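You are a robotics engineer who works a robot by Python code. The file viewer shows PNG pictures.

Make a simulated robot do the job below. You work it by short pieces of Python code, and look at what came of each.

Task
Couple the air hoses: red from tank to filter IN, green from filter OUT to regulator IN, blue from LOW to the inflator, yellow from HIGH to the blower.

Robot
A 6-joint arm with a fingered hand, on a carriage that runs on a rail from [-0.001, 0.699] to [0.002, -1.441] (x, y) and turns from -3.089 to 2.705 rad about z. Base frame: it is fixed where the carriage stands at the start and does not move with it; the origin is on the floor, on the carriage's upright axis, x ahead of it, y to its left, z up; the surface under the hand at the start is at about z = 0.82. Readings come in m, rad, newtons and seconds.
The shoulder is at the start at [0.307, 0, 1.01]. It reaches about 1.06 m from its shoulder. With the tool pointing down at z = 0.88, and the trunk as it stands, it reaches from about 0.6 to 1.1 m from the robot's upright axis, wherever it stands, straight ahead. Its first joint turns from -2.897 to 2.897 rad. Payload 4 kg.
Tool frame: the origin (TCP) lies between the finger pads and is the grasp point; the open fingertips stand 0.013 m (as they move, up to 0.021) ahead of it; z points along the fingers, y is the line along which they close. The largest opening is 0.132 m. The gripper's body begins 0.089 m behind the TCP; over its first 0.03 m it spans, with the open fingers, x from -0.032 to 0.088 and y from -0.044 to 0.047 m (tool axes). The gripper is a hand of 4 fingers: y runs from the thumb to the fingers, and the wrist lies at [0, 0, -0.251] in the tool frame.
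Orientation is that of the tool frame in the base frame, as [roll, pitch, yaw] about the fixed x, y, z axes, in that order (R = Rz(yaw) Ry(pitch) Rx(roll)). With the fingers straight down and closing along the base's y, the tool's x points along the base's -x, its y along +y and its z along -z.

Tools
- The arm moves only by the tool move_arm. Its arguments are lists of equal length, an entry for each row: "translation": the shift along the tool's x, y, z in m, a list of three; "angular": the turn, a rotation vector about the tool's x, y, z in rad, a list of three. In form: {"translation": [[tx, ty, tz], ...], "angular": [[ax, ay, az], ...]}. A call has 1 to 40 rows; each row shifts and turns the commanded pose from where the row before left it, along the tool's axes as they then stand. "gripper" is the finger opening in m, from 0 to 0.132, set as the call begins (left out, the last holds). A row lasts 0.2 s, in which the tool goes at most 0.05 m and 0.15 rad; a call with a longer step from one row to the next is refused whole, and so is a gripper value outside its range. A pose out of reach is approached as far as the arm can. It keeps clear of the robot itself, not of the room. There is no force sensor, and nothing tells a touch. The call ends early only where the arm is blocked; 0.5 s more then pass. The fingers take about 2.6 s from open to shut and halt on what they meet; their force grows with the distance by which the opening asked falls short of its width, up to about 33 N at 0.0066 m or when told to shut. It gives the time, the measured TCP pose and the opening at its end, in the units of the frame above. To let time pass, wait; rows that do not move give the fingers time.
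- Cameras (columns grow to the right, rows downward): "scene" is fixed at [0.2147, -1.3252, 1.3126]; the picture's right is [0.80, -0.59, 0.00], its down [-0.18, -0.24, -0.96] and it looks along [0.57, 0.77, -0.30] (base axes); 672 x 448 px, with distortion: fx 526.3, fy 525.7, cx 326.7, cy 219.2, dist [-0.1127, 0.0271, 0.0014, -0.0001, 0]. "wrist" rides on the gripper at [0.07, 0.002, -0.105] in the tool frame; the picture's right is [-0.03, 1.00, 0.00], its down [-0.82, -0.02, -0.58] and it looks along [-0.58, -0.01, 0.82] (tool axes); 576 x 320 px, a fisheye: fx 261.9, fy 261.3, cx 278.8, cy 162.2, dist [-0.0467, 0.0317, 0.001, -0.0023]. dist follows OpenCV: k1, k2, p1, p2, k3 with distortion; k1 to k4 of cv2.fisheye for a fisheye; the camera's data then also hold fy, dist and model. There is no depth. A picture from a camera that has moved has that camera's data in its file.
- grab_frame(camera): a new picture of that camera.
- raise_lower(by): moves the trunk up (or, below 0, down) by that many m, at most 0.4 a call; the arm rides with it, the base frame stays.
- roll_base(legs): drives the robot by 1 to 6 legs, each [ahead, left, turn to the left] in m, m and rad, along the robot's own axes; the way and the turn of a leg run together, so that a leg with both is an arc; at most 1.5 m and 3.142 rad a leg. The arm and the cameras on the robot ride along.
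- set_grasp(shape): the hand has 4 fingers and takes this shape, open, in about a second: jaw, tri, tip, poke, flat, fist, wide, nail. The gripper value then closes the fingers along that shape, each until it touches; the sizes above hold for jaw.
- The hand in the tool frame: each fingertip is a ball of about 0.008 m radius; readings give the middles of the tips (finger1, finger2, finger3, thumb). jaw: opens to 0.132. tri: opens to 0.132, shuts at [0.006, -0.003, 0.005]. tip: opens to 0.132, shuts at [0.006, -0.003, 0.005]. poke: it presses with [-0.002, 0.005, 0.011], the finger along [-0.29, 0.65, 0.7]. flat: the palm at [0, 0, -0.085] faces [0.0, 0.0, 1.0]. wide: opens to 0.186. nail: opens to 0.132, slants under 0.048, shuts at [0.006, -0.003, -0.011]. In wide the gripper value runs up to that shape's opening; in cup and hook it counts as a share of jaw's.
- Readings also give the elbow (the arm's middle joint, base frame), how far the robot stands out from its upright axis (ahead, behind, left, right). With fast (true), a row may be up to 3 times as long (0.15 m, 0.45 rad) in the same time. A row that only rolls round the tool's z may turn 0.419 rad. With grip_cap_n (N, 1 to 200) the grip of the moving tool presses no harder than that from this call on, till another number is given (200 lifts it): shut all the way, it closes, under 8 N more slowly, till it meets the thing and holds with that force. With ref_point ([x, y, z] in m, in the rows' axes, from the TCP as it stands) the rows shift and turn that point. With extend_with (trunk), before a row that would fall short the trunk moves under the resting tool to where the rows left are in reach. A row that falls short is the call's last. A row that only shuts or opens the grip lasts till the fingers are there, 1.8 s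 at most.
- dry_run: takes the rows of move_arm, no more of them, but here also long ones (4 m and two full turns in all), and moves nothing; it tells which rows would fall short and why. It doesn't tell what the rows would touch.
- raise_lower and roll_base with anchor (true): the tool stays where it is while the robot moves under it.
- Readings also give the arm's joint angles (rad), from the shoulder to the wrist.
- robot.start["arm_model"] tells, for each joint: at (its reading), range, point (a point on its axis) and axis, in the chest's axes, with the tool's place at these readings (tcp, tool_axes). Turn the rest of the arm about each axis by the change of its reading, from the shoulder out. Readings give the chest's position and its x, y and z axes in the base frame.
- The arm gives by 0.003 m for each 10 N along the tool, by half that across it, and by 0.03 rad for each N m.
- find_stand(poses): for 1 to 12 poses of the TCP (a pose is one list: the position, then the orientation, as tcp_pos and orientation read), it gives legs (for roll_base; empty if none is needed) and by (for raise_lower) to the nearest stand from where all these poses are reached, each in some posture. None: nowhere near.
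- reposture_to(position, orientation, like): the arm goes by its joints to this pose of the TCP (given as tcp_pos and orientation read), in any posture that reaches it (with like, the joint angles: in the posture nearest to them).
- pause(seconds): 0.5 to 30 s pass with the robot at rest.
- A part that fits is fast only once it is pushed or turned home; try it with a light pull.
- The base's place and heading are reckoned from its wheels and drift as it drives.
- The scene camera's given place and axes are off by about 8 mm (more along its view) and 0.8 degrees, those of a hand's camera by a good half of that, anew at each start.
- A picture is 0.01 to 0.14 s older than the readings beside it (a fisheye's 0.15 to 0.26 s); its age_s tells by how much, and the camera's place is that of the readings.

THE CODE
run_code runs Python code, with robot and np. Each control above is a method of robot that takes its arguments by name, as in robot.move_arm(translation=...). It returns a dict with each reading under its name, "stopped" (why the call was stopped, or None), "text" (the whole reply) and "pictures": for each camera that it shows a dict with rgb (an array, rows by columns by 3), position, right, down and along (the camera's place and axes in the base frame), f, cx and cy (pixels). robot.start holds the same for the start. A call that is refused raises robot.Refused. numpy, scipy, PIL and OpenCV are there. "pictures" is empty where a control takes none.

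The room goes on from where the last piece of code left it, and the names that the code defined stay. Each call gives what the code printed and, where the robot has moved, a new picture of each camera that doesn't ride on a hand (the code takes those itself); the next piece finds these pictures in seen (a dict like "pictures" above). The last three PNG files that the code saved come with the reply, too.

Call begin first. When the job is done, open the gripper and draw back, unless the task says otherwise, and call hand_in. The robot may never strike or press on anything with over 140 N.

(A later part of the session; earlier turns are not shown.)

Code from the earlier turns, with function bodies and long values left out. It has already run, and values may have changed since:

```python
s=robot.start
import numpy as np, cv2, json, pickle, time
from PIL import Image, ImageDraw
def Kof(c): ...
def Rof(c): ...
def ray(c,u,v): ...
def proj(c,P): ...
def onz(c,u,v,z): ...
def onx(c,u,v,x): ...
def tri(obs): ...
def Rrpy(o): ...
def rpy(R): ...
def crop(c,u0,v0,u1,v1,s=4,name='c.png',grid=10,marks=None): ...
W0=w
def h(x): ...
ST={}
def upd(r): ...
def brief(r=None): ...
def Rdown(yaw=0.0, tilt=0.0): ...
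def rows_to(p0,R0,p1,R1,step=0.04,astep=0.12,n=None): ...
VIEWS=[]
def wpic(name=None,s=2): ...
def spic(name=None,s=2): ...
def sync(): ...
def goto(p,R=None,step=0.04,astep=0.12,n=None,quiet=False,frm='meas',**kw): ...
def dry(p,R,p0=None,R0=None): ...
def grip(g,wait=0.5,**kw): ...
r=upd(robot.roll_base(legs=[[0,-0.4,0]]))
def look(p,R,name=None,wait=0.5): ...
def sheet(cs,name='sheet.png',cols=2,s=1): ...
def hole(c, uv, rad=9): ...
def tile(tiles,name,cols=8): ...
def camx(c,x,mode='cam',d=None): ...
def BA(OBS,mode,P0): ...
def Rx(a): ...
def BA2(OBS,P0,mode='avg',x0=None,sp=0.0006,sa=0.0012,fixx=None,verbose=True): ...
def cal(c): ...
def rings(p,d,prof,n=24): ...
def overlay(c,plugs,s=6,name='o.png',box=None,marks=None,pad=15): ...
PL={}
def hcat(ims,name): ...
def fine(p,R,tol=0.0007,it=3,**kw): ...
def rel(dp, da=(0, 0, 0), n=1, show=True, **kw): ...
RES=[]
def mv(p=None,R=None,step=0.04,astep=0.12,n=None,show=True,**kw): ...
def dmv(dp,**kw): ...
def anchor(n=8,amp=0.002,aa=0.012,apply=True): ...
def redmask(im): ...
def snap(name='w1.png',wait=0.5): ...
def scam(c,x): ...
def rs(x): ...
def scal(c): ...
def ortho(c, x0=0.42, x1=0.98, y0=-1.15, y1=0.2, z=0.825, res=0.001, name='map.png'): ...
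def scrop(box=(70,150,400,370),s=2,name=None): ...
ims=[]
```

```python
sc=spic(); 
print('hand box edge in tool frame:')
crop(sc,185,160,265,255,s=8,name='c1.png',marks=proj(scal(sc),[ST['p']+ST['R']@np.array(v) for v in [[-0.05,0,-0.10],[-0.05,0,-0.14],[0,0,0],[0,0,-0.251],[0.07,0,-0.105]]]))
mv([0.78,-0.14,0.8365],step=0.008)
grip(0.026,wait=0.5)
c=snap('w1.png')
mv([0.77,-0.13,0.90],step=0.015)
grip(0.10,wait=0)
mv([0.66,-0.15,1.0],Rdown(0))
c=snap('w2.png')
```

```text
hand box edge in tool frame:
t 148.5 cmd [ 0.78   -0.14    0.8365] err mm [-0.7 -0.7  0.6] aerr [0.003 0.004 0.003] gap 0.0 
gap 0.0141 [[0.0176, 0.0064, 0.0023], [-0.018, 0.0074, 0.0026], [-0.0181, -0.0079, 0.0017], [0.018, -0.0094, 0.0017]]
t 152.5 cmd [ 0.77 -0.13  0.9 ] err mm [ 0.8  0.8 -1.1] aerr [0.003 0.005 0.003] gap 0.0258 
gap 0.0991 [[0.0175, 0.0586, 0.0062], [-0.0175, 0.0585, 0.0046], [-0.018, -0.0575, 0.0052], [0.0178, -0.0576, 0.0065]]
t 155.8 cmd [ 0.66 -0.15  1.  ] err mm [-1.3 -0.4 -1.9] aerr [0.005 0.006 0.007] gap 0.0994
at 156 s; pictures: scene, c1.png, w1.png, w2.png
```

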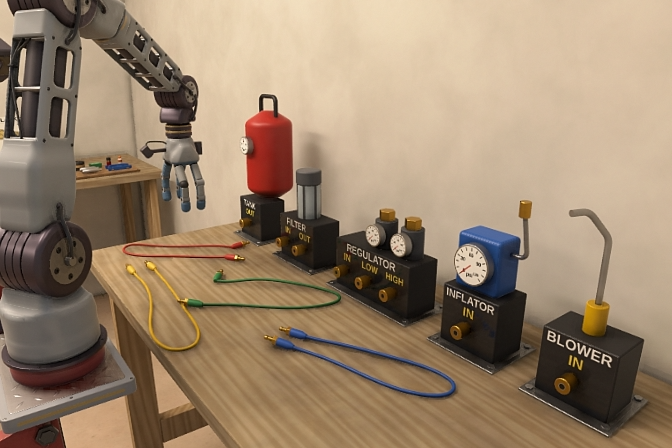

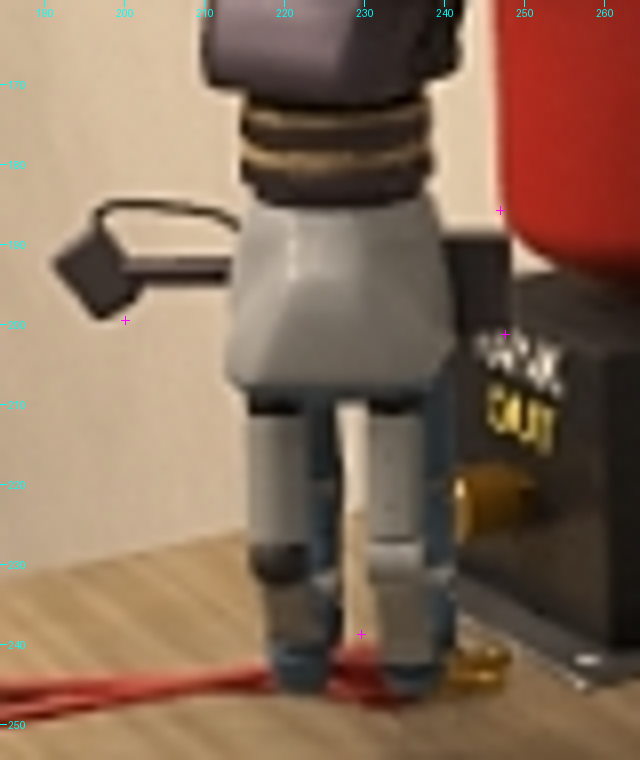

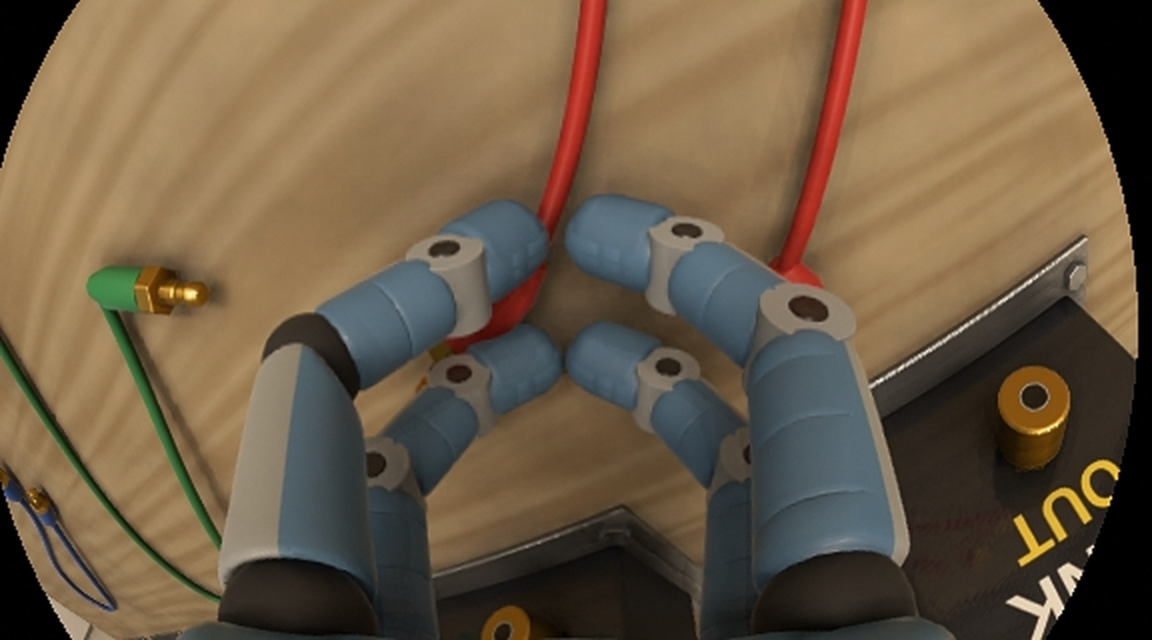

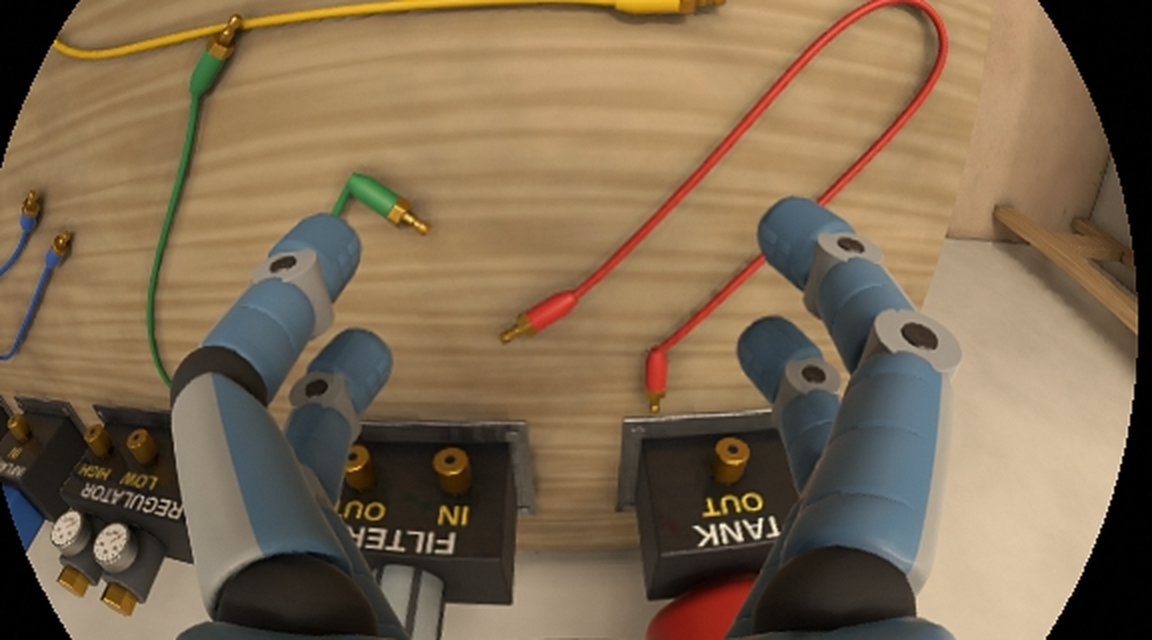

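```python
W=dict(W0); W['tp']=np.array(s['tcp_pos']); W['tR']=Rrpy(s['orientation'])
print('table corner',onz(cal(W),28.5,37,0.8215), onz(cal(W),70,165,0.8215))
ids=[c['id'] for c in VIEWS if c['id']>=31]; print(ids)
tile([crop(VIEWS[i],250,100,320,225,s=4,name=None) for i in ids[:6]],'c1.png',6)
ortho(scal(spic()),name='map.png')
```

```text
table corner [ 0.4744 -1.1501  0.8215] [ 0.9372 -1.1751  0.8215]
[31, 32, 33, 34, 35, 36, 37, 38]
at 156 s; pictures: c1.png, map.png
```

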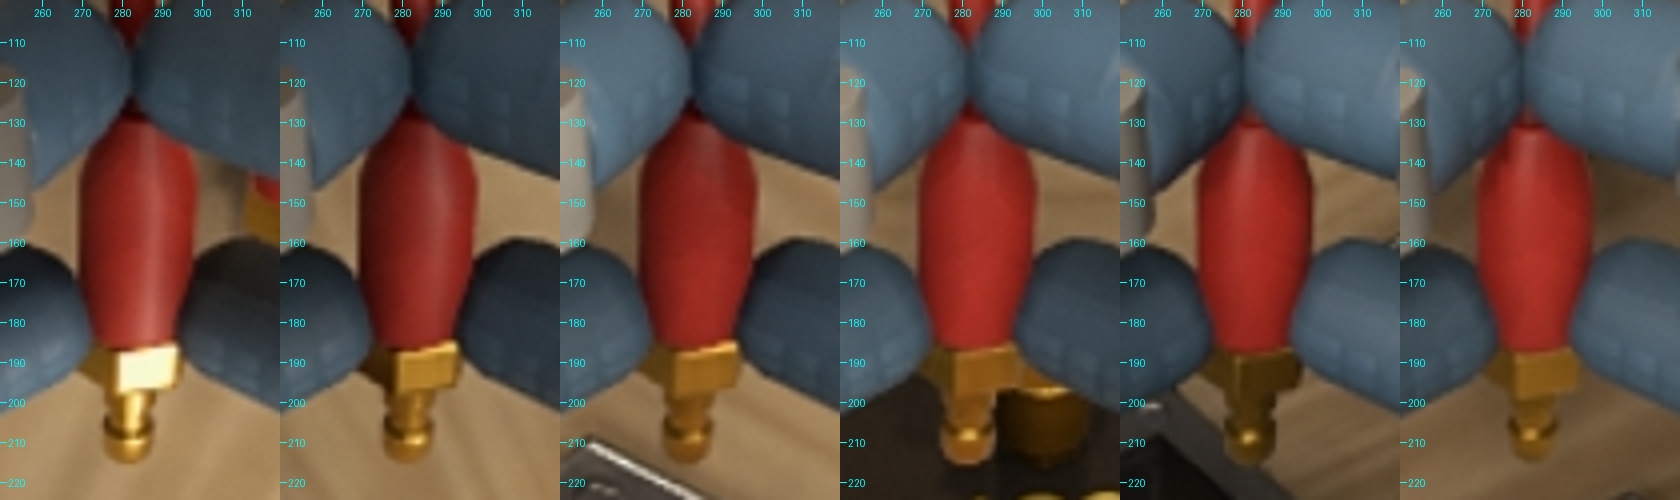

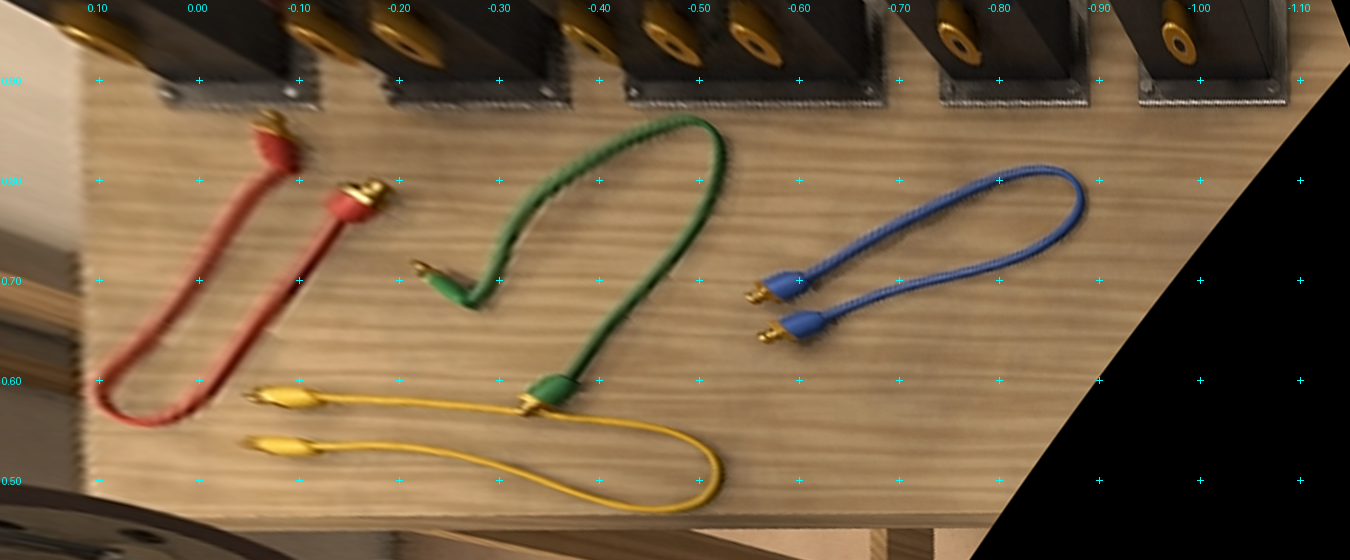

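```python
from scipy.optimize import minimize
from scipy.ndimage import map_coordinates, gaussian_filter
PROF=dict(sleeve=[(-0.040,0.0045),(-0.0305,0.0074),(-0.008,0.0074)],hex=[(-0.008,0.0078),(0,0.0078)],nip=[(0,0.0036),(0.0075,0.0036)],ball=[(0.0115,0.0036),(0.016,0.0036),(0.0175,0.0028),(0.018,0.002)])
ZP=0.8288
def sil(c,p,d):
    H={k:cv2.convexHull(proj(c,rings(p,d,pr,20)).astype(np.float32))[:,0] for k,pr in PROF.items()}
    pts=[];nrm=[];wt=[]
    for k,h_ in H.items():
        cen=h_.mean(0); a=h_; b=np.roll(h_,-1,0); L=np.linalg.norm(b-a,axis=1); cum=np.r_[0,np.cumsum(L)]
        N={'sleeve':70,'hex':24,'nip':16,'ball':24}[k]
        t=(np.arange(N)+.5)/N*cum[-1]; i=np.minimum(np.searchsorted(cum,t)-1,len(L)-1); q=a[i]+(b[i]-a[i])*((t-cum[i])/np.maximum(L[i],1e-9))[:,None]
        n=(b[i]-a[i])[:,::-1]*[1,-1]/np.maximum(L[i],1e-9)[:,None]; n*=np.sign(((q-cen)*n).sum(1))[:,None]
        w_=np.ones(N)
        for k2,h2 in H.items():
            if k2!=k:
                dd=np.array([cv2.pointPolygonTest(h2,(float(u),float(v)),True) for u,v in q]); w_*=np.clip(0.5-dd,0,1)
        pts.append(q);nrm.append(n);wt.append(w_*{'sleeve':1,'hex':0.5,'nip':1,'ball':1.5}[k])
    return np.vstack(pts),np.vstack(nrm),np.concatenate(wt)
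def feat(c,sig):
    im=c['rgb'].astype(float)+8; L=np.log(im); f=np.stack([L[...,0]-L[...,1],(L[...,1]-L[...,2]),0.5*L.mean(2)],-1)
    return np.stack([gaussian_filter(f[...,i],sig) for i in range(3)],-1)
def escore(c,f,p,d,h_):
    q,n,w_=sil(c,p,d); g=lambda z:np.stack([map_coordinates(f[...,i],[z[:,1],z[:,0]],order=1,mode='nearest') for i in range(3)],-1)
    e=np.linalg.norm(g(q+h_*n)-g(q-h_*n),axis=1); return (np.sqrt(e+0.01)*w_).sum()/w_.sum()
def dvec(yaw,pit=0.): return np.array([np.cos(yaw)*np.cos(pit),np.sin(yaw)*np.cos(pit),np.sin(pit)])
def fit_table(cs,p,yaw,z=None):
    z=ZP if z is None else z
    cs=cs if isinstance(cs,list) else [cs]
    m=np.array(p)-0.012*dvec(yaw); x=np.array([m[0]*1e3,m[1]*1e3,yaw*30])
    def pd(x): d=dvec(x[2]/30); return np.array([x[0]/1e3,x[1]/1e3,z])+0.012*d,d
    for sig,h_,st in [(2.0,2.0,2.),(0.7,1.0,0.7)]:
        fs=[feat(c,sig) for c in cs]
        o=minimize(lambda x:-sum(escore(c,f,*pd(x),h_) for c,f in zip(cs,fs)),x,method='Nelder-Mead',options=dict(initial_simplex=np.vstack([x,x+st*np.eye(3)]),xatol=0.03,fatol=1e-4)); x=o.x
    p,d=pd(x); print('plug hexfront',p,'yaw',round(x[2]/30,3),'score',round(-o.fun/len(cs),3)); return p,d
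def guess(c,tip,rear,z=None):
    z=ZP if z is None else z
    a=onz(c,*tip,z); b=onz(c,*rear,z); d=(a-b)/np.linalg.norm(a-b); return (a+b)/2+0.012*d,np.arctan2(d[1],d[0])
c=cal(VIEWS[38])
t0=time.time()
PL['redB']=fit_table(c,*guess(c,(253,168),(287,147)))
PL['redA']=fit_table(c,*guess(c,(327.5,203),(328,175)))
PL['greenB']=fit_table(c,*guess(c,(212.5,114),(177,90)))
PL['greenA']=fit_table(c,*guess(c,(117.5,10),(98,46))); print(time.time()-t0)
hcat([overlay(c,[PL[k]],name=None) for k in ['redB','redA','greenB','greenA']],'o1.png')
```

```text
plug hexfront [ 0.7828 -0.1759  0.8288] yaw -0.98 score 0.656
plug hexfront [ 0.846  -0.085   0.8288] yaw 0.046 score 0.685
plug hexfront [ 0.7001 -0.2412  0.8288] yaw 0.846 score 0.624
plug hexfront [ 0.5739 -0.3401  0.8288] yaw 2.32 score 0.6
2.3048248291015625
at 156 s; pictures: o1.png
```

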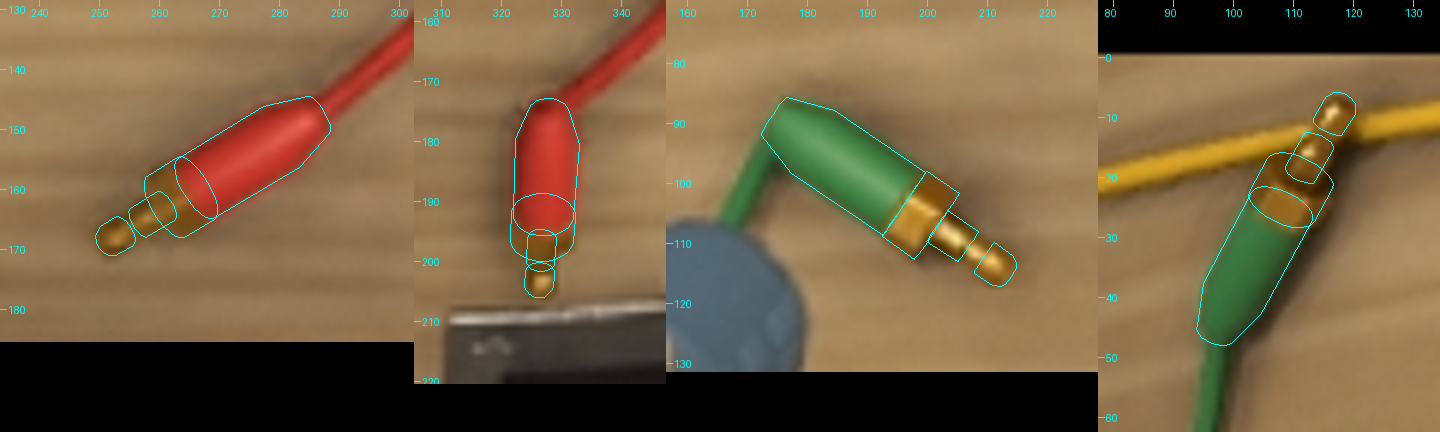

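```python
upd(robot.set_grasp(shape='nail'))
p,d=PL['redB']; yaw=np.arctan2(d[1],d[0]); g=p-0.028*d
mv([g[0],g[1],0.90],Rdown(yaw),gripper=0.027); upd(robot.pause(seconds=1))
mv([g[0],g[1],0.85],step=0.015); anchor(6)
mv([g[0],g[1],0.85],Rdown(yaw)); c=snap(); print(ST['r']['fingertips'])
PL['redB']=fit_table(cal(c),p,yaw); overlay(cal(c),[PL['redB']],name='o1.png')
```

```text
t 159.5 cmd [ 0.7672 -0.1527  0.9   ] err mm [-0.8 -0.2 -0.7] aerr [0.002 0.008 0.004] gap 0.0303 
t 161.6 cmd [ 0.7672 -0.1527  0.85  ] err mm [-1.5  0.1 -1.4] aerr [0.002 0.004 0.006] gap 0.0258 
anchor mean mm [-0.2   0.   -1.23] rad [0.0013 0.0056 0.0033] sd [0.73 0.65 1.06] [0.0006 0.0008 0.0014]
t 165.0 cmd [ 0.7672 -0.1527  0.85  ] err mm [-0.5 -0.3  0.9] aerr [-0.002 -0.003  0.003] gap 0.0258 
[[0.0183, 0.0209, -0.0109], [-0.0173, 0.0207, -0.0107], [-0.0185, -0.0211, -0.0109], [0.0185, -0.0211, -0.0107]]
plug hexfront [ 0.7844 -0.1758  0.8288] yaw -0.996 score 0.636
at 166 s; pictures: scene, w1.png, o1.png
```

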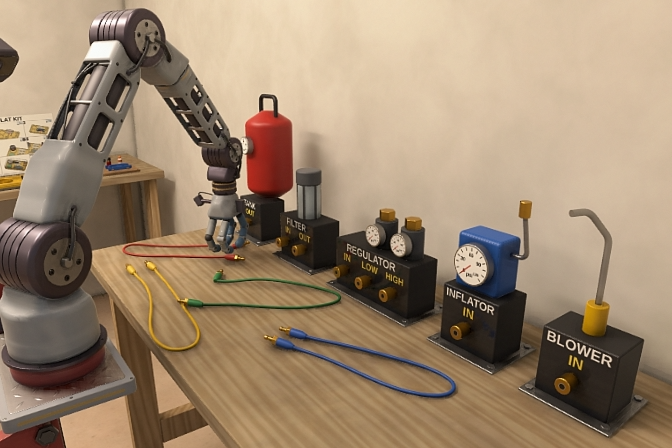

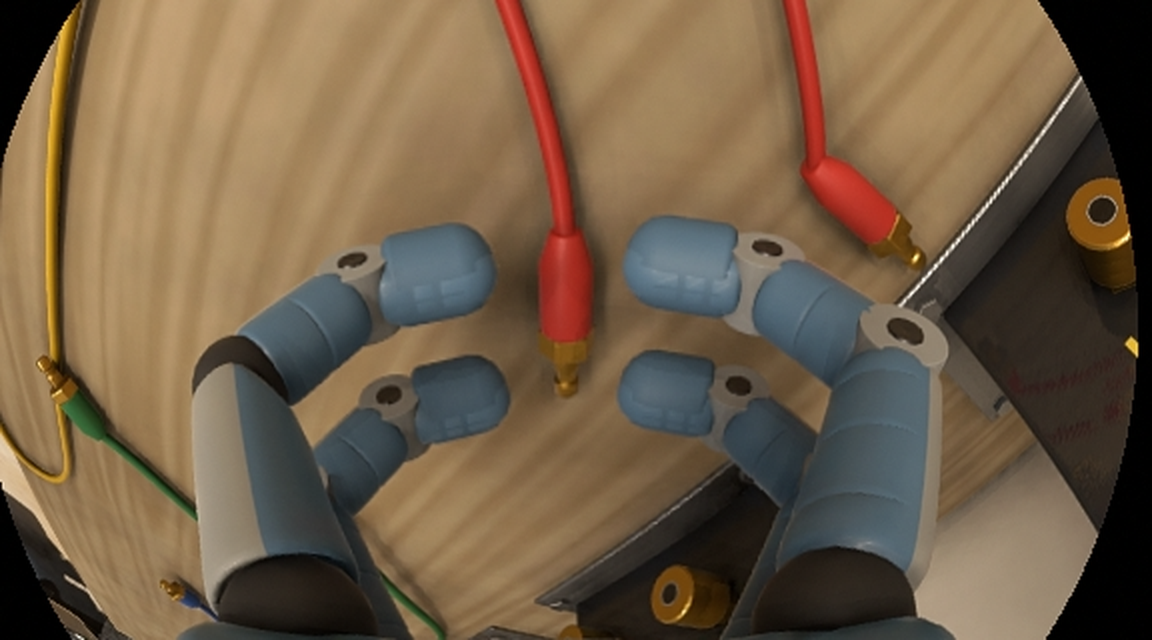

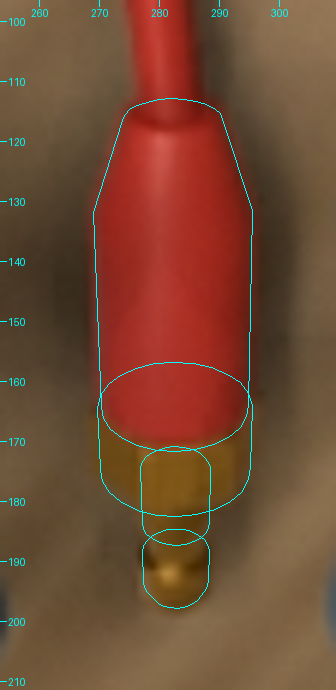

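```python
p,d=PL['redB']; yaw=np.arctan2(d[1],d[0]); g=p-0.028*d
prev=None
for z in [0.83,0.825,0.823,0.822,0.821,0.820,0.819,0.818]:
    mv([g[0],g[1],z],Rdown(yaw),step=0.007); c=snap(None)
    a=cv2.cvtColor(c['rgb'],cv2.COLOR_RGB2GRAY).astype(np.float32)[175:240,262:303]
    if prev is not None:
        M=np.eye(2,3,dtype=np.float32); cv2.findTransformECC(prev,a,M,cv2.MOTION_TRANSLATION); print('   shift',M[:,2],np.array(ST['r']['fingertips'])[:,2])
    prev=a
    if RES[-1][2]>0.0025: break
Image.fromarray(c['rgb']).resize((1152,640),Image.LANCZOS).save('w1.png')
```

```text
t 166.5 cmd [ 0.7691 -0.1523  0.83  ] err mm [-1.3  0.9 -0.9] aerr [ 0.003 -0.005 -0.   ] gap 0.0258 
t 167.6 cmd [ 0.7691 -0.1523  0.825 ] err mm [-1.1 -0.1 -0.9] aerr [ 0.003 -0.005 -0.   ] gap 0.0258 
   shift [-0.1259  6.3696] [-0.0109 -0.0107 -0.0109 -0.0107]
t 168.6 cmd [ 0.7691 -0.1523  0.823 ] err mm [-0.3  1.6  0.5] aerr [ 0.004 -0.006  0.002] gap 0.0258 
   shift [-0.0761  1.6979] [-0.0109 -0.0107 -0.0109 -0.0107]
t 169.5 cmd [ 0.7691 -0.1523  0.822 ] err mm [-1.6  0.6 -0.5] aerr [ 0.003 -0.004  0.002] gap 0.0258 
   shift [0.1426 1.3289] [-0.0109 -0.0107 -0.0109 -0.0107]
t 170.5 cmd [ 0.7691 -0.1523  0.821 ] err mm [-0.   0.3  0.5] aerr [ 0.004 -0.005 -0.   ] gap 0.0258 
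   shift [-0.0412  1.3542] [-0.0109 -0.0107 -0.0109 -0.0107]
t 171.5 cmd [ 0.7691 -0.1523  0.82  ] err mm [-1.   2.2 -0.7] aerr [ 0.004 -0.004  0.001] gap 0.0258 
   shift [0.0077 1.3464] [-0.0109 -0.0107 -0.0109 -0.0107]
t 172.5 cmd [ 0.7691 -0.1523  0.819 ] err mm [-1.1  0.   0.3] aerr [ 0.002 -0.004 -0.   ] gap 0.0258 
   shift [0.0305 1.3131] [-0.0109 -0.0107 -0.0109 -0.0107]
t 173.3 cmd [ 0.7691 -0.1523  0.818 ] err mm [-1.1  0.   1.3] aerr [ 0.006 -0.007  0.002] gap 0.0258 
   shift [-0.0581 -0.0904] [-0.0109 -0.0107 -0.0109 -0.0107]
at 174 s; pictures: scene, w1.png
```

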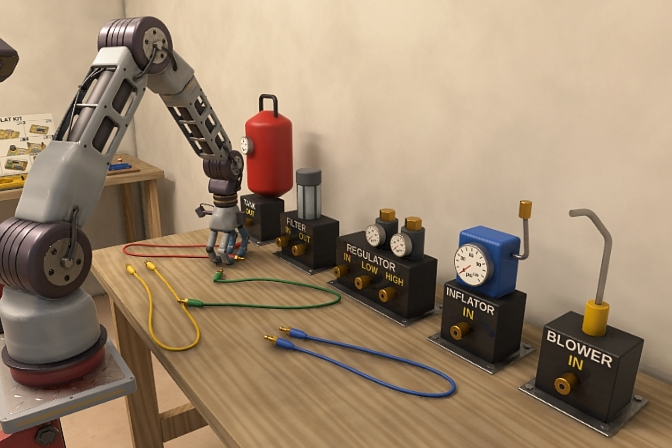

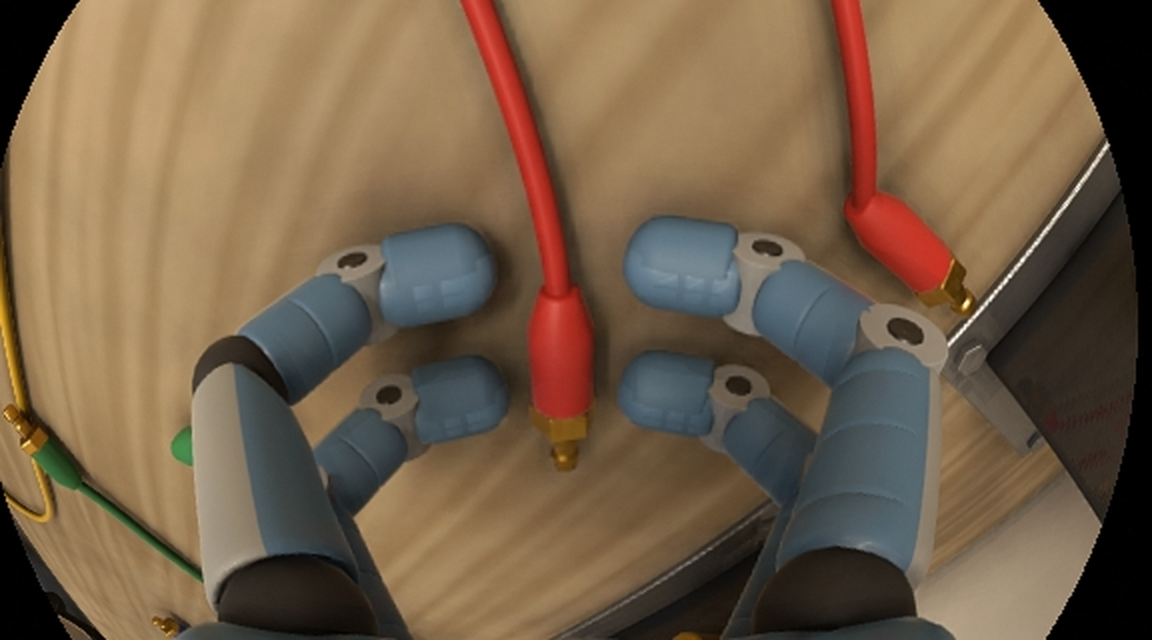

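```python
mv([g[0],g[1],0.8186],show=False); c0=snap(None)
grip(0.0,wait=1.0,grip_cap_n=5); c1=snap(None)
mv([g[0],g[1],0.86],step=0.008); c2=snap(None); print(ST['r']['fingertips']); s1=spic()
upd(robot.pause(seconds=20)); c3=snap('w1.png'); print(ST['r']['fingertips']); s2=spic()
hcat([crop(c,240,100,330,250,s=4,name=None) for c in (c0,c1,c2,c3)],'c1.png')
u,v=proj(scal(s1),ST['p']).astype(int)
hcat([crop(c,u-30,v-35,u+30,v+15,s=10,name=None) for c in (s1,s2)],'c2.png')
```

```text
gap 0.0063 [[0.0183, 0.0072, -0.0098], [-0.0179, 0.014, -0.0111], [-0.0183, -0.0153, -0.0115], [0.0178, -0.0103, -0.01]]
t 179.7 cmd [ 0.7691 -0.1523  0.86  ] err mm [-0.4  0.5  0.8] aerr [ 0.002 -0.007  0.001] gap 0.0061 
[[0.0183, 0.0072, -0.0098], [-0.018, 0.0129, -0.0108], [-0.0183, -0.0153, -0.0115], [0.0178, -0.0103, -0.01]]
[[0.0183, 0.0072, -0.0098], [-0.018, 0.0129, -0.0108], [-0.0182, -0.0142, -0.011], [0.0178, -0.0103, -0.01]]
at 201 s; pictures: scene, w1.png, c1.png, c2.png
```

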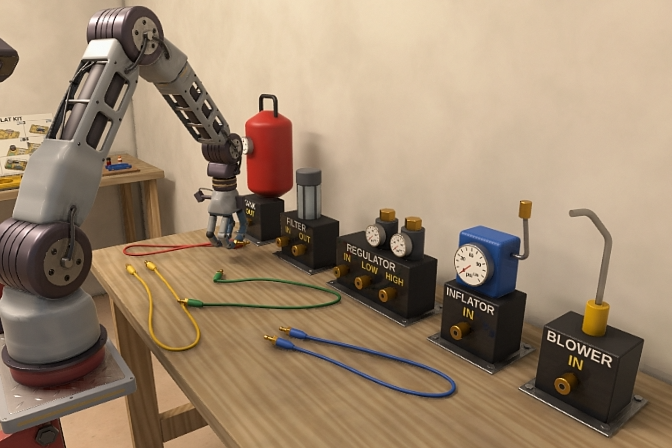

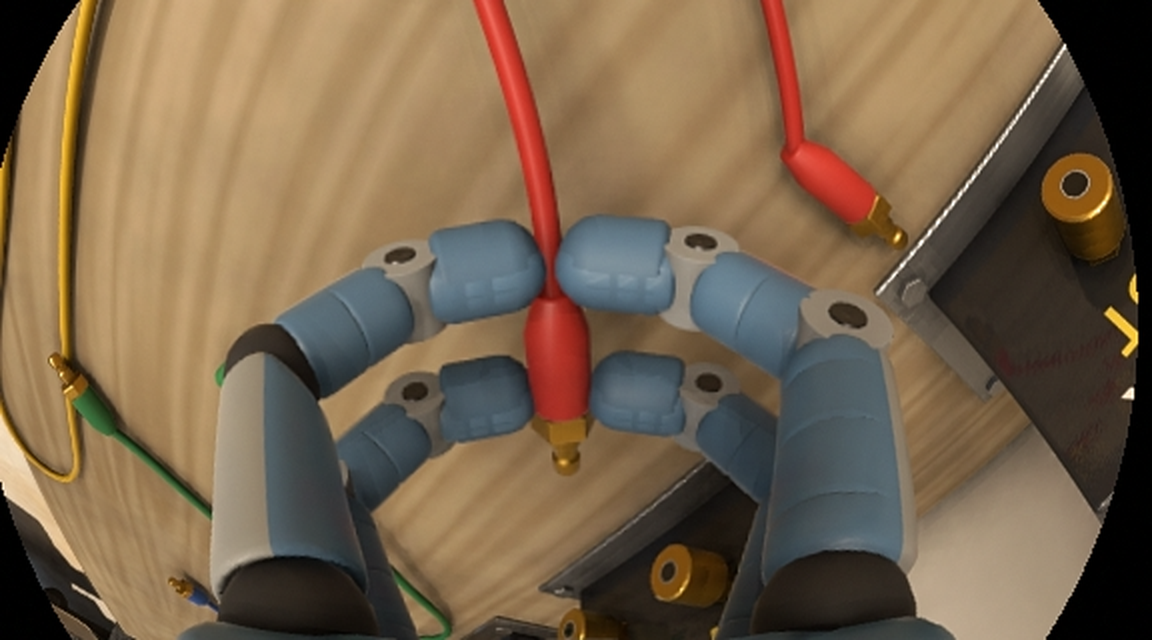

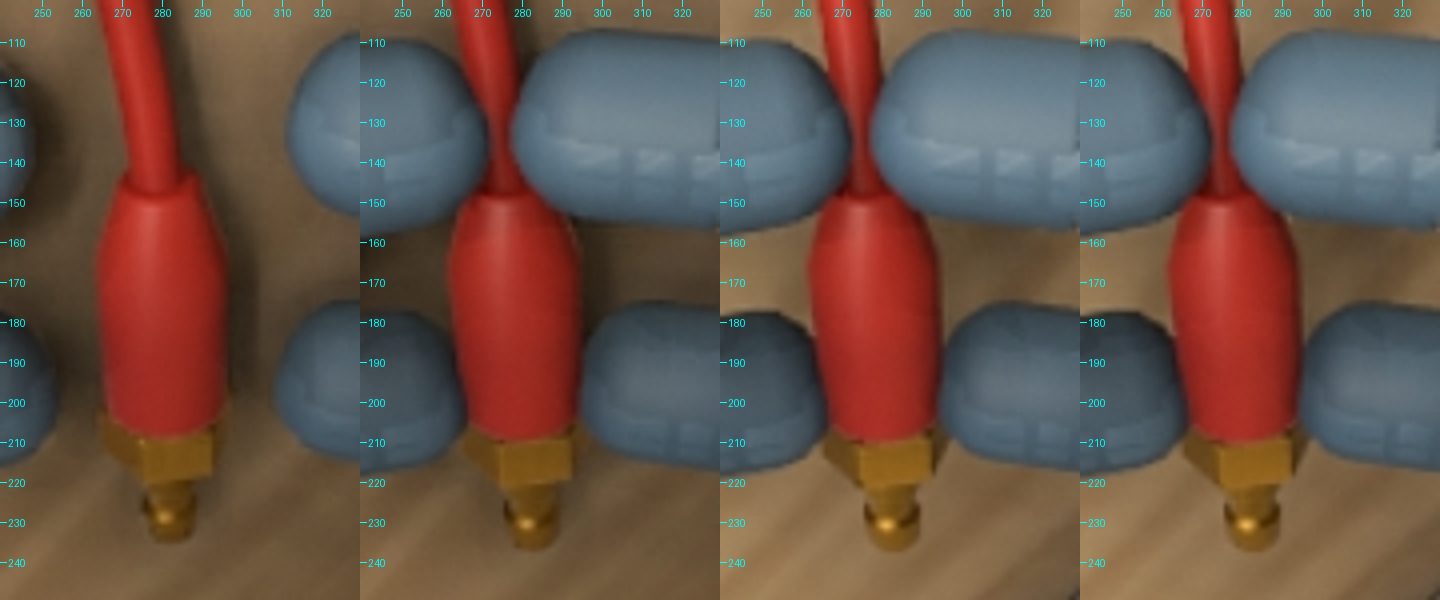

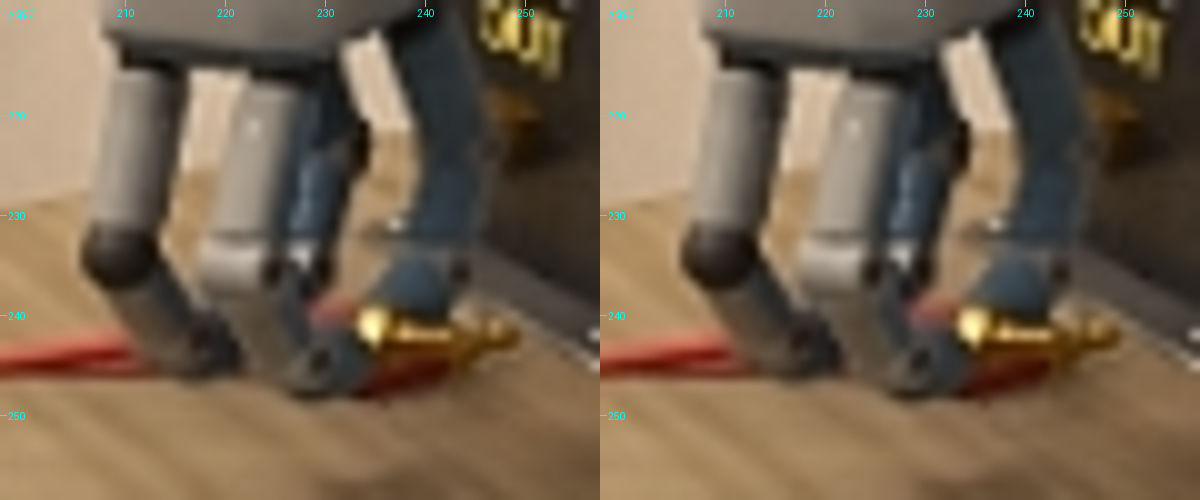

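```python
mv([g[0],g[1],0.824],step=0.008); cs=[snap(None)]
grip(0.0,wait=1.0,grip_cap_n=15); cs.append(snap(None))
upd(robot.pause(seconds=15)); cs.append(snap(None)); print(ST['r']['fingertips'])
grip(0.0,wait=1.0,grip_cap_n=30); cs.append(snap(None))
upd(robot.pause(seconds=15)); cs.append(snap(None)); print(ST['r']['fingertips'])
hcat([crop(c,240,100,320,250,s=4,name=None) for c in cs],'c1.png')
```

```text
t 202.8 cmd [ 0.7691 -0.1523  0.824 ] err mm [-0.2 -0.6 -0.2] aerr [ 0.004 -0.006  0.001] gap 0.0061 
gap 0.0052 [[0.0181, 0.0069, -0.0107], [-0.017, 0.0119, -0.012], [-0.0185, -0.0146, -0.0124], [0.0181, -0.0101, -0.0109]]
[[0.0181, 0.0069, -0.0107], [-0.017, 0.0119, -0.012], [-0.0185, -0.0146, -0.0124], [0.0181, -0.0101, -0.0109]]
gap 0.0035 [[0.0188, 0.0058, -0.0112], [-0.0185, 0.011, -0.0127], [-0.0185, -0.0146, -0.0124], [0.0179, -0.0087, -0.0106]]
[[0.0184, 0.0057, -0.0096], [-0.0185, 0.0104, -0.0118], [-0.0176, -0.0136, -0.0106], [0.0178, -0.0105, -0.0099]]
at 239 s; pictures: scene, c1.png
```

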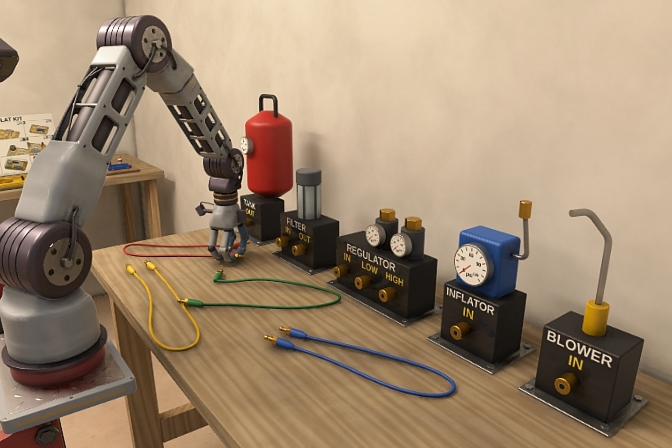

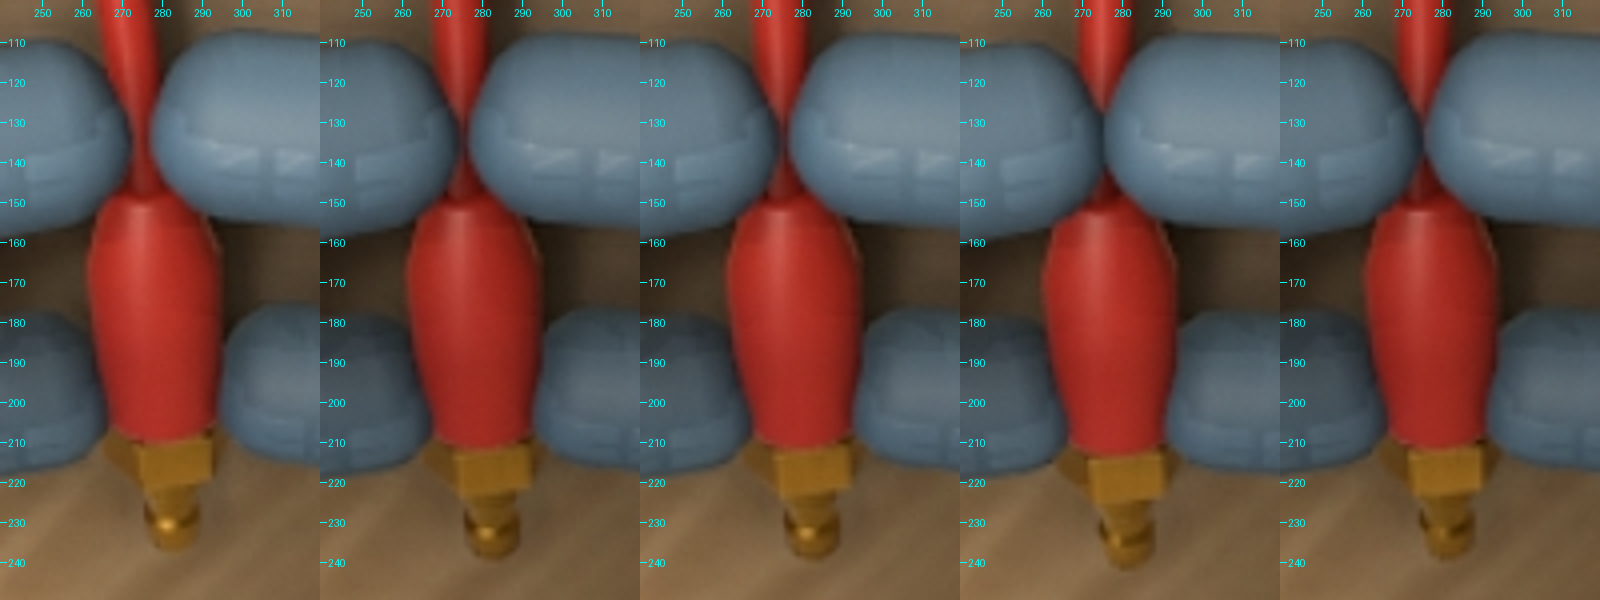

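```python
grip(0.0,wait=0.3,grip_cap_n=10)
mv([0.772,-0.15,0.824],Rdown(-0.72),astep=0.05)
mv([0.772,-0.15,0.8192]); grip(0.027,wait=0.7)
mv([0.772,-0.15,0.86],step=0.015); c=snap(None)
mv([0.70,-0.2,1.0],Rdown(0))
mv([0.60,-0.72,1.0],Rdown(0))
r=upd(robot.roll_base(legs=[[0,0.22,0]])); sync(); brief(); print(r['robot x, y, heading'])
anchor(4)
print(dry([0.52,-0.52,0.90],Rdown(0)))
```

```text
Traceback (most recent call last):
  File "code34", line 2, in <module>
    grip(0.0,wait=0.3,grip_cap_n=10)
    ~~~~^^^^^^^^^^^^^^^^^^^^^^^^^^^^
Refused: 0.3 is not a number from 0.5 to 30
at 240 s; pictures: scene
```

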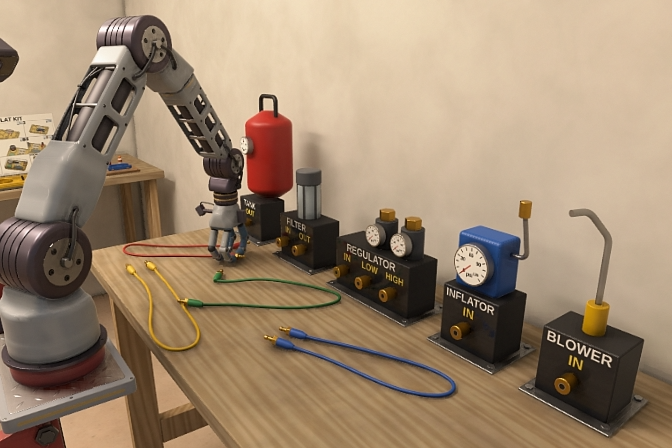

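```python
mv([0.772,-0.15,0.824],Rdown(-0.72),astep=0.05)
mv([0.772,-0.15,0.8192]); grip(0.027,wait=0.7)
mv([0.772,-0.15,0.86],step=0.015); c=snap('w1.png')
mv([0.70,-0.2,1.0],Rdown(0))
mv([0.66,-0.5,1.0],Rdown(0))
mv([0.56,-0.72,1.0],Rdown(0))
r=upd(robot.roll_base(legs=[[0,0.22,0]])); sync(); brief(); print(r['robot x, y, heading'])
anchor(4)
print(dry([0.52,-0.52,0.90],Rdown(0)))
c=snap('w2.png')
```

```text
t 241.5 cmd [ 0.772 -0.15   0.824] err mm [-0.8 -0.8 -0.8] aerr [ 0.006 -0.004 -0.003] gap 0.0037 
t 242.2 cmd [ 0.772  -0.15    0.8192] err mm [-1.6 -0.1  0. ] aerr [ 0.006 -0.004 -0.003] gap 0.0038 
gap 0.0271 [[0.0179, 0.0221, -0.01], [-0.0183, 0.0217, -0.0106], [-0.0183, -0.0217, -0.011], [0.018, -0.0217, -0.0107]]
t 244.9 cmd [ 0.772 -0.15   0.86 ] err mm [-1.4  0.8  2.3] aerr [ 0.006 -0.004 -0.003] gap 0.0271 
t 247.2 cmd [ 0.7 -0.2  1. ] err mm [-1.4  0.3  1.2] aerr [ 0.003 -0.004  0.003] gap 0.0271 
t 249.3 cmd [ 0.66 -0.5   1.  ] err mm [-1.6  0.2 -2. ] aerr [ 0.006 -0.004  0.003] gap 0.0271 
t 251.2 cmd [ 0.56 -0.72  1.  ] err mm [-1.5  0.  -1.6] aerr [ 0.004 -0.004  0.003] gap 0.0271 
t 253.0 p [0.56, -0.4994, 0.9983] o [3.139, 0.006, -3.139] gap 0.0271 stopped None q [0.911, 0.077, 0.0, 2.094, 0.005, 0.967, -2.482]
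[0.0033, -0.1844, 0.006]
anchor mean mm [-0.2  -0.35  0.7 ] rad [-0.001   0.0002  0.0019] sd [0.27 0.67 0.91] [0.001  0.0004 0.0011]
every row is in reach
fingertips at the last pose, as now bent (base frame): [[0.502, -0.498, 0.911], [0.538, -0.498, 0.912], [0.538, -0.542, 0.912], [0.502, -0.542, 0.912]]
at 256 s; pictures: scene, w1.png, w2.png
```

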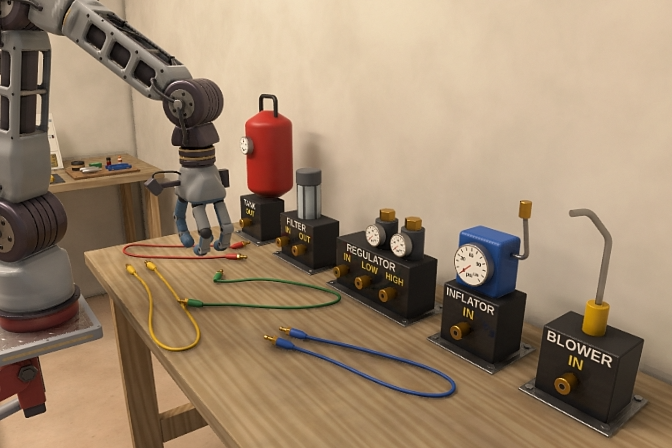

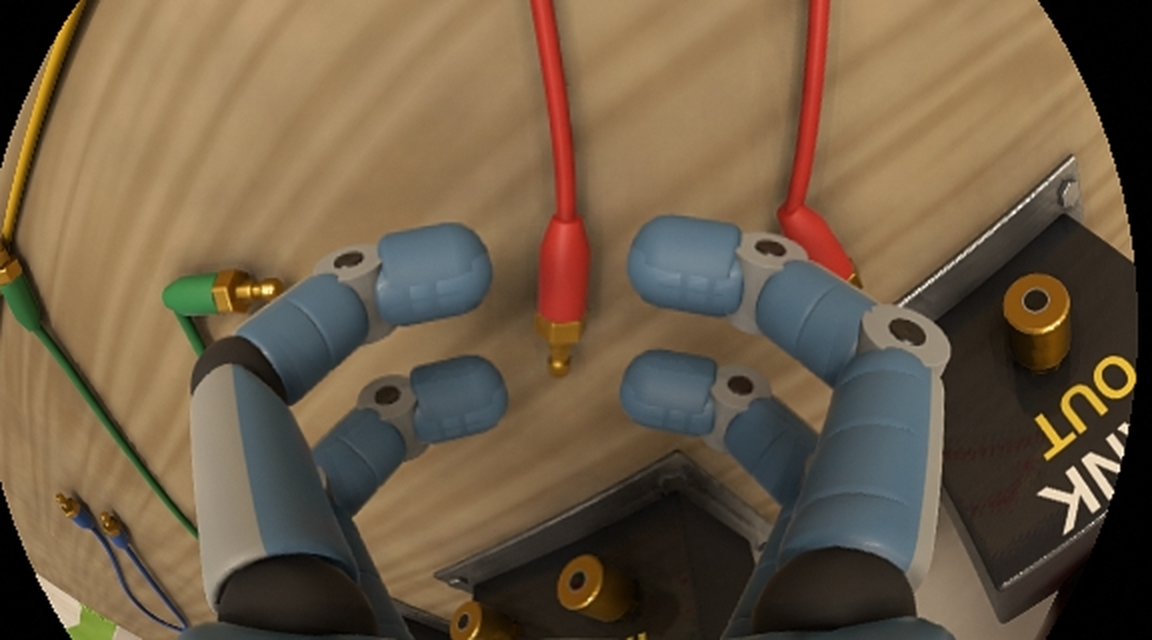

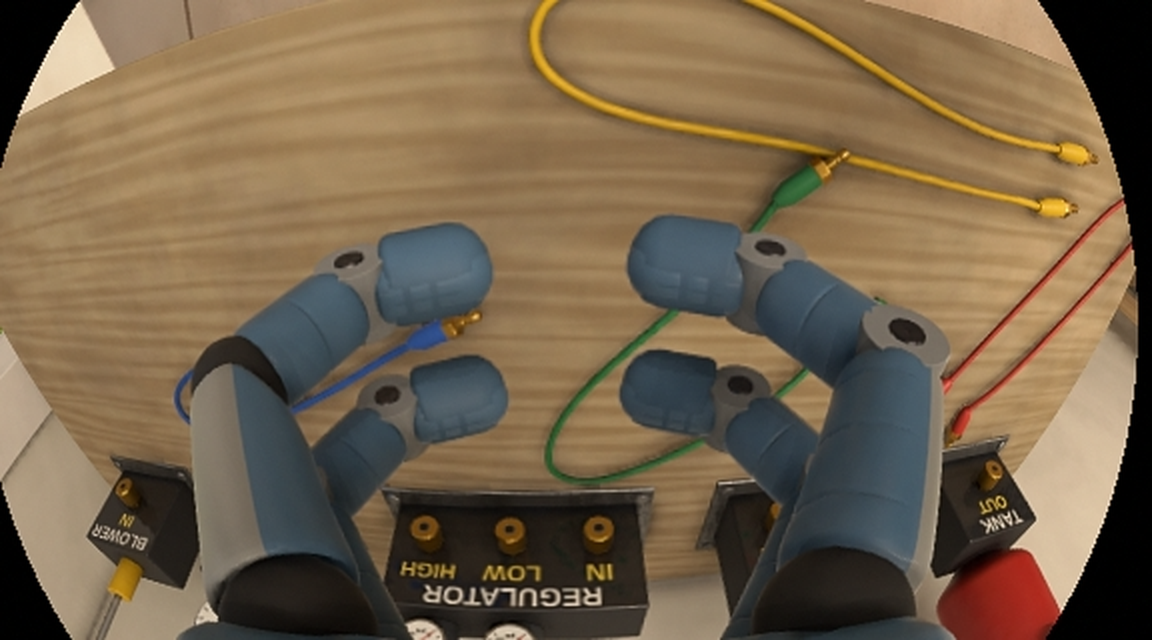

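```python
cc=cal(c)
for uv in [(276,2),(268,12),(268,24),(276,38),(295,50)]: print(onz(cc,*uv,0.824))
a=onz(cc,268,18,0.824)
mv([a[0],a[1]+0.003,0.86],Rdown(0),gripper=0.03); c=snap('w1.png')
```

```text
[ 0.4887 -0.4999  0.824 ]
[ 0.4994 -0.5084  0.824 ]
[ 0.5126 -0.509   0.824 ]
[ 0.5286 -0.5012  0.824 ]
[ 0.5426 -0.4814  0.824 ]
t 257.3 cmd [ 0.506  -0.5057  0.86  ] err mm [ 0.3 -0.4 -0.3] aerr [ 0.001 -0.002  0.006] gap 0.0284
at 258 s; pictures: scene, w1.png
```

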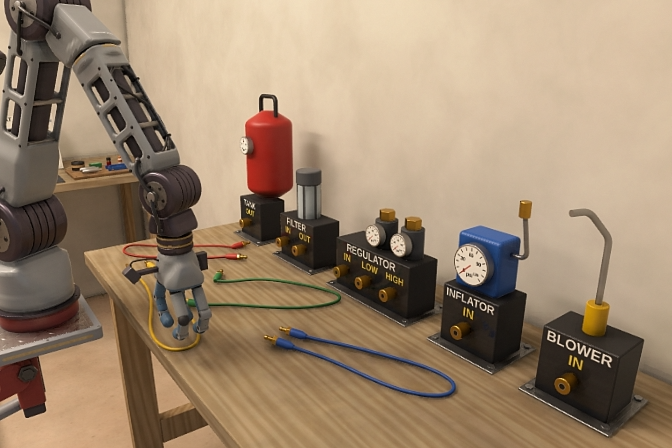

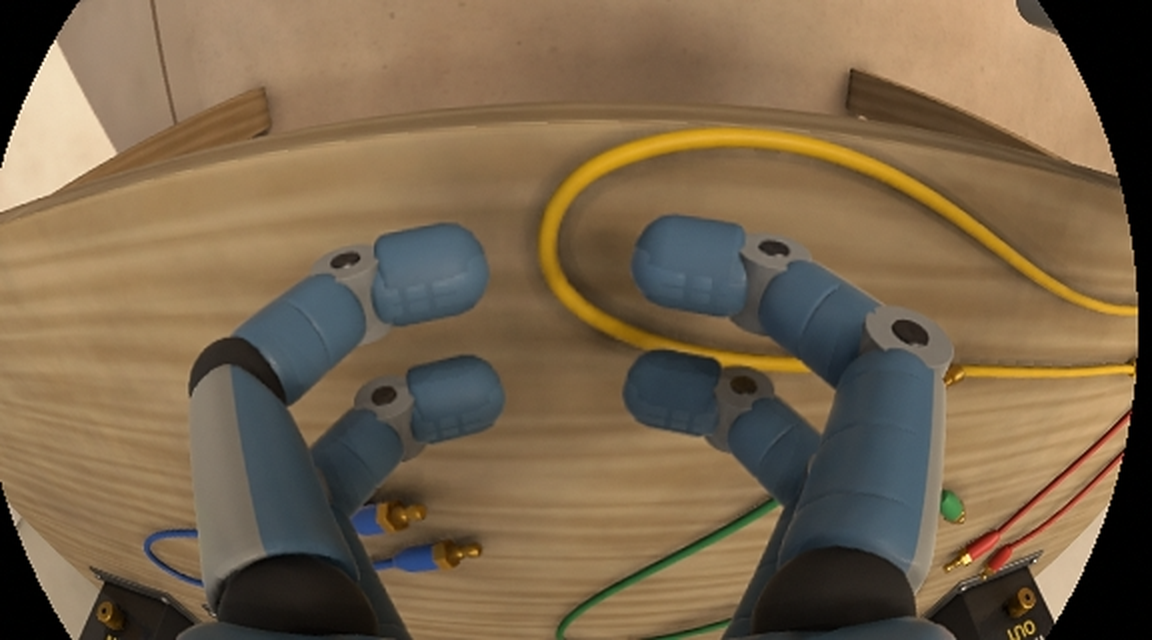

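```python
cc=cal(c)
for uv in [(290,88),(275,108),(274,128),(282,146),(300,160)]: print(onz(cc,*uv,0.824))
mv([a[0]+0.001,a[1]+0.005,0.825],step=0.012); mv([a[0]+0.001,a[1]+0.005,0.8187]); c0=snap(None)
grip(0.0,wait=1.0,grip_cap_n=8); c1=snap(None)
dmv([0,0,0.02],step=0.007); c2=snap(None)
sheet([c0,c1,c2])
```

```text
[ 0.4839 -0.4991  0.824 ]
[ 0.4964 -0.5081  0.824 ]
[ 0.5099 -0.5092  0.824 ]
[ 0.5232 -0.5046  0.824 ]
[ 0.5346 -0.4928  0.824 ]
t 258.7 cmd [ 0.507  -0.5037  0.825 ] err mm [ 1.5  1.  -1.2] aerr [0.001 0.    0.006] gap 0.0284 
t 259.3 cmd [ 0.507  -0.5037  0.8187] err mm [ 0.7  0.  -0.1] aerr [-0.002 -0.     0.006] gap 0.0284 
gap 0.0012 [[0.0186, 0.0065, -0.0101], [-0.0183, 0.0085, -0.0094], [-0.0187, -0.0111, -0.0099], [0.0174, -0.0112, -0.0104]]
t 264.2 cmd [ 0.507  -0.5037  0.8387] err mm [-1.1 -1.1 -1.2] aerr [-0.002 -0.     0.006] gap 0.0008
at 265 s; pictures: scene, sheet.png
```

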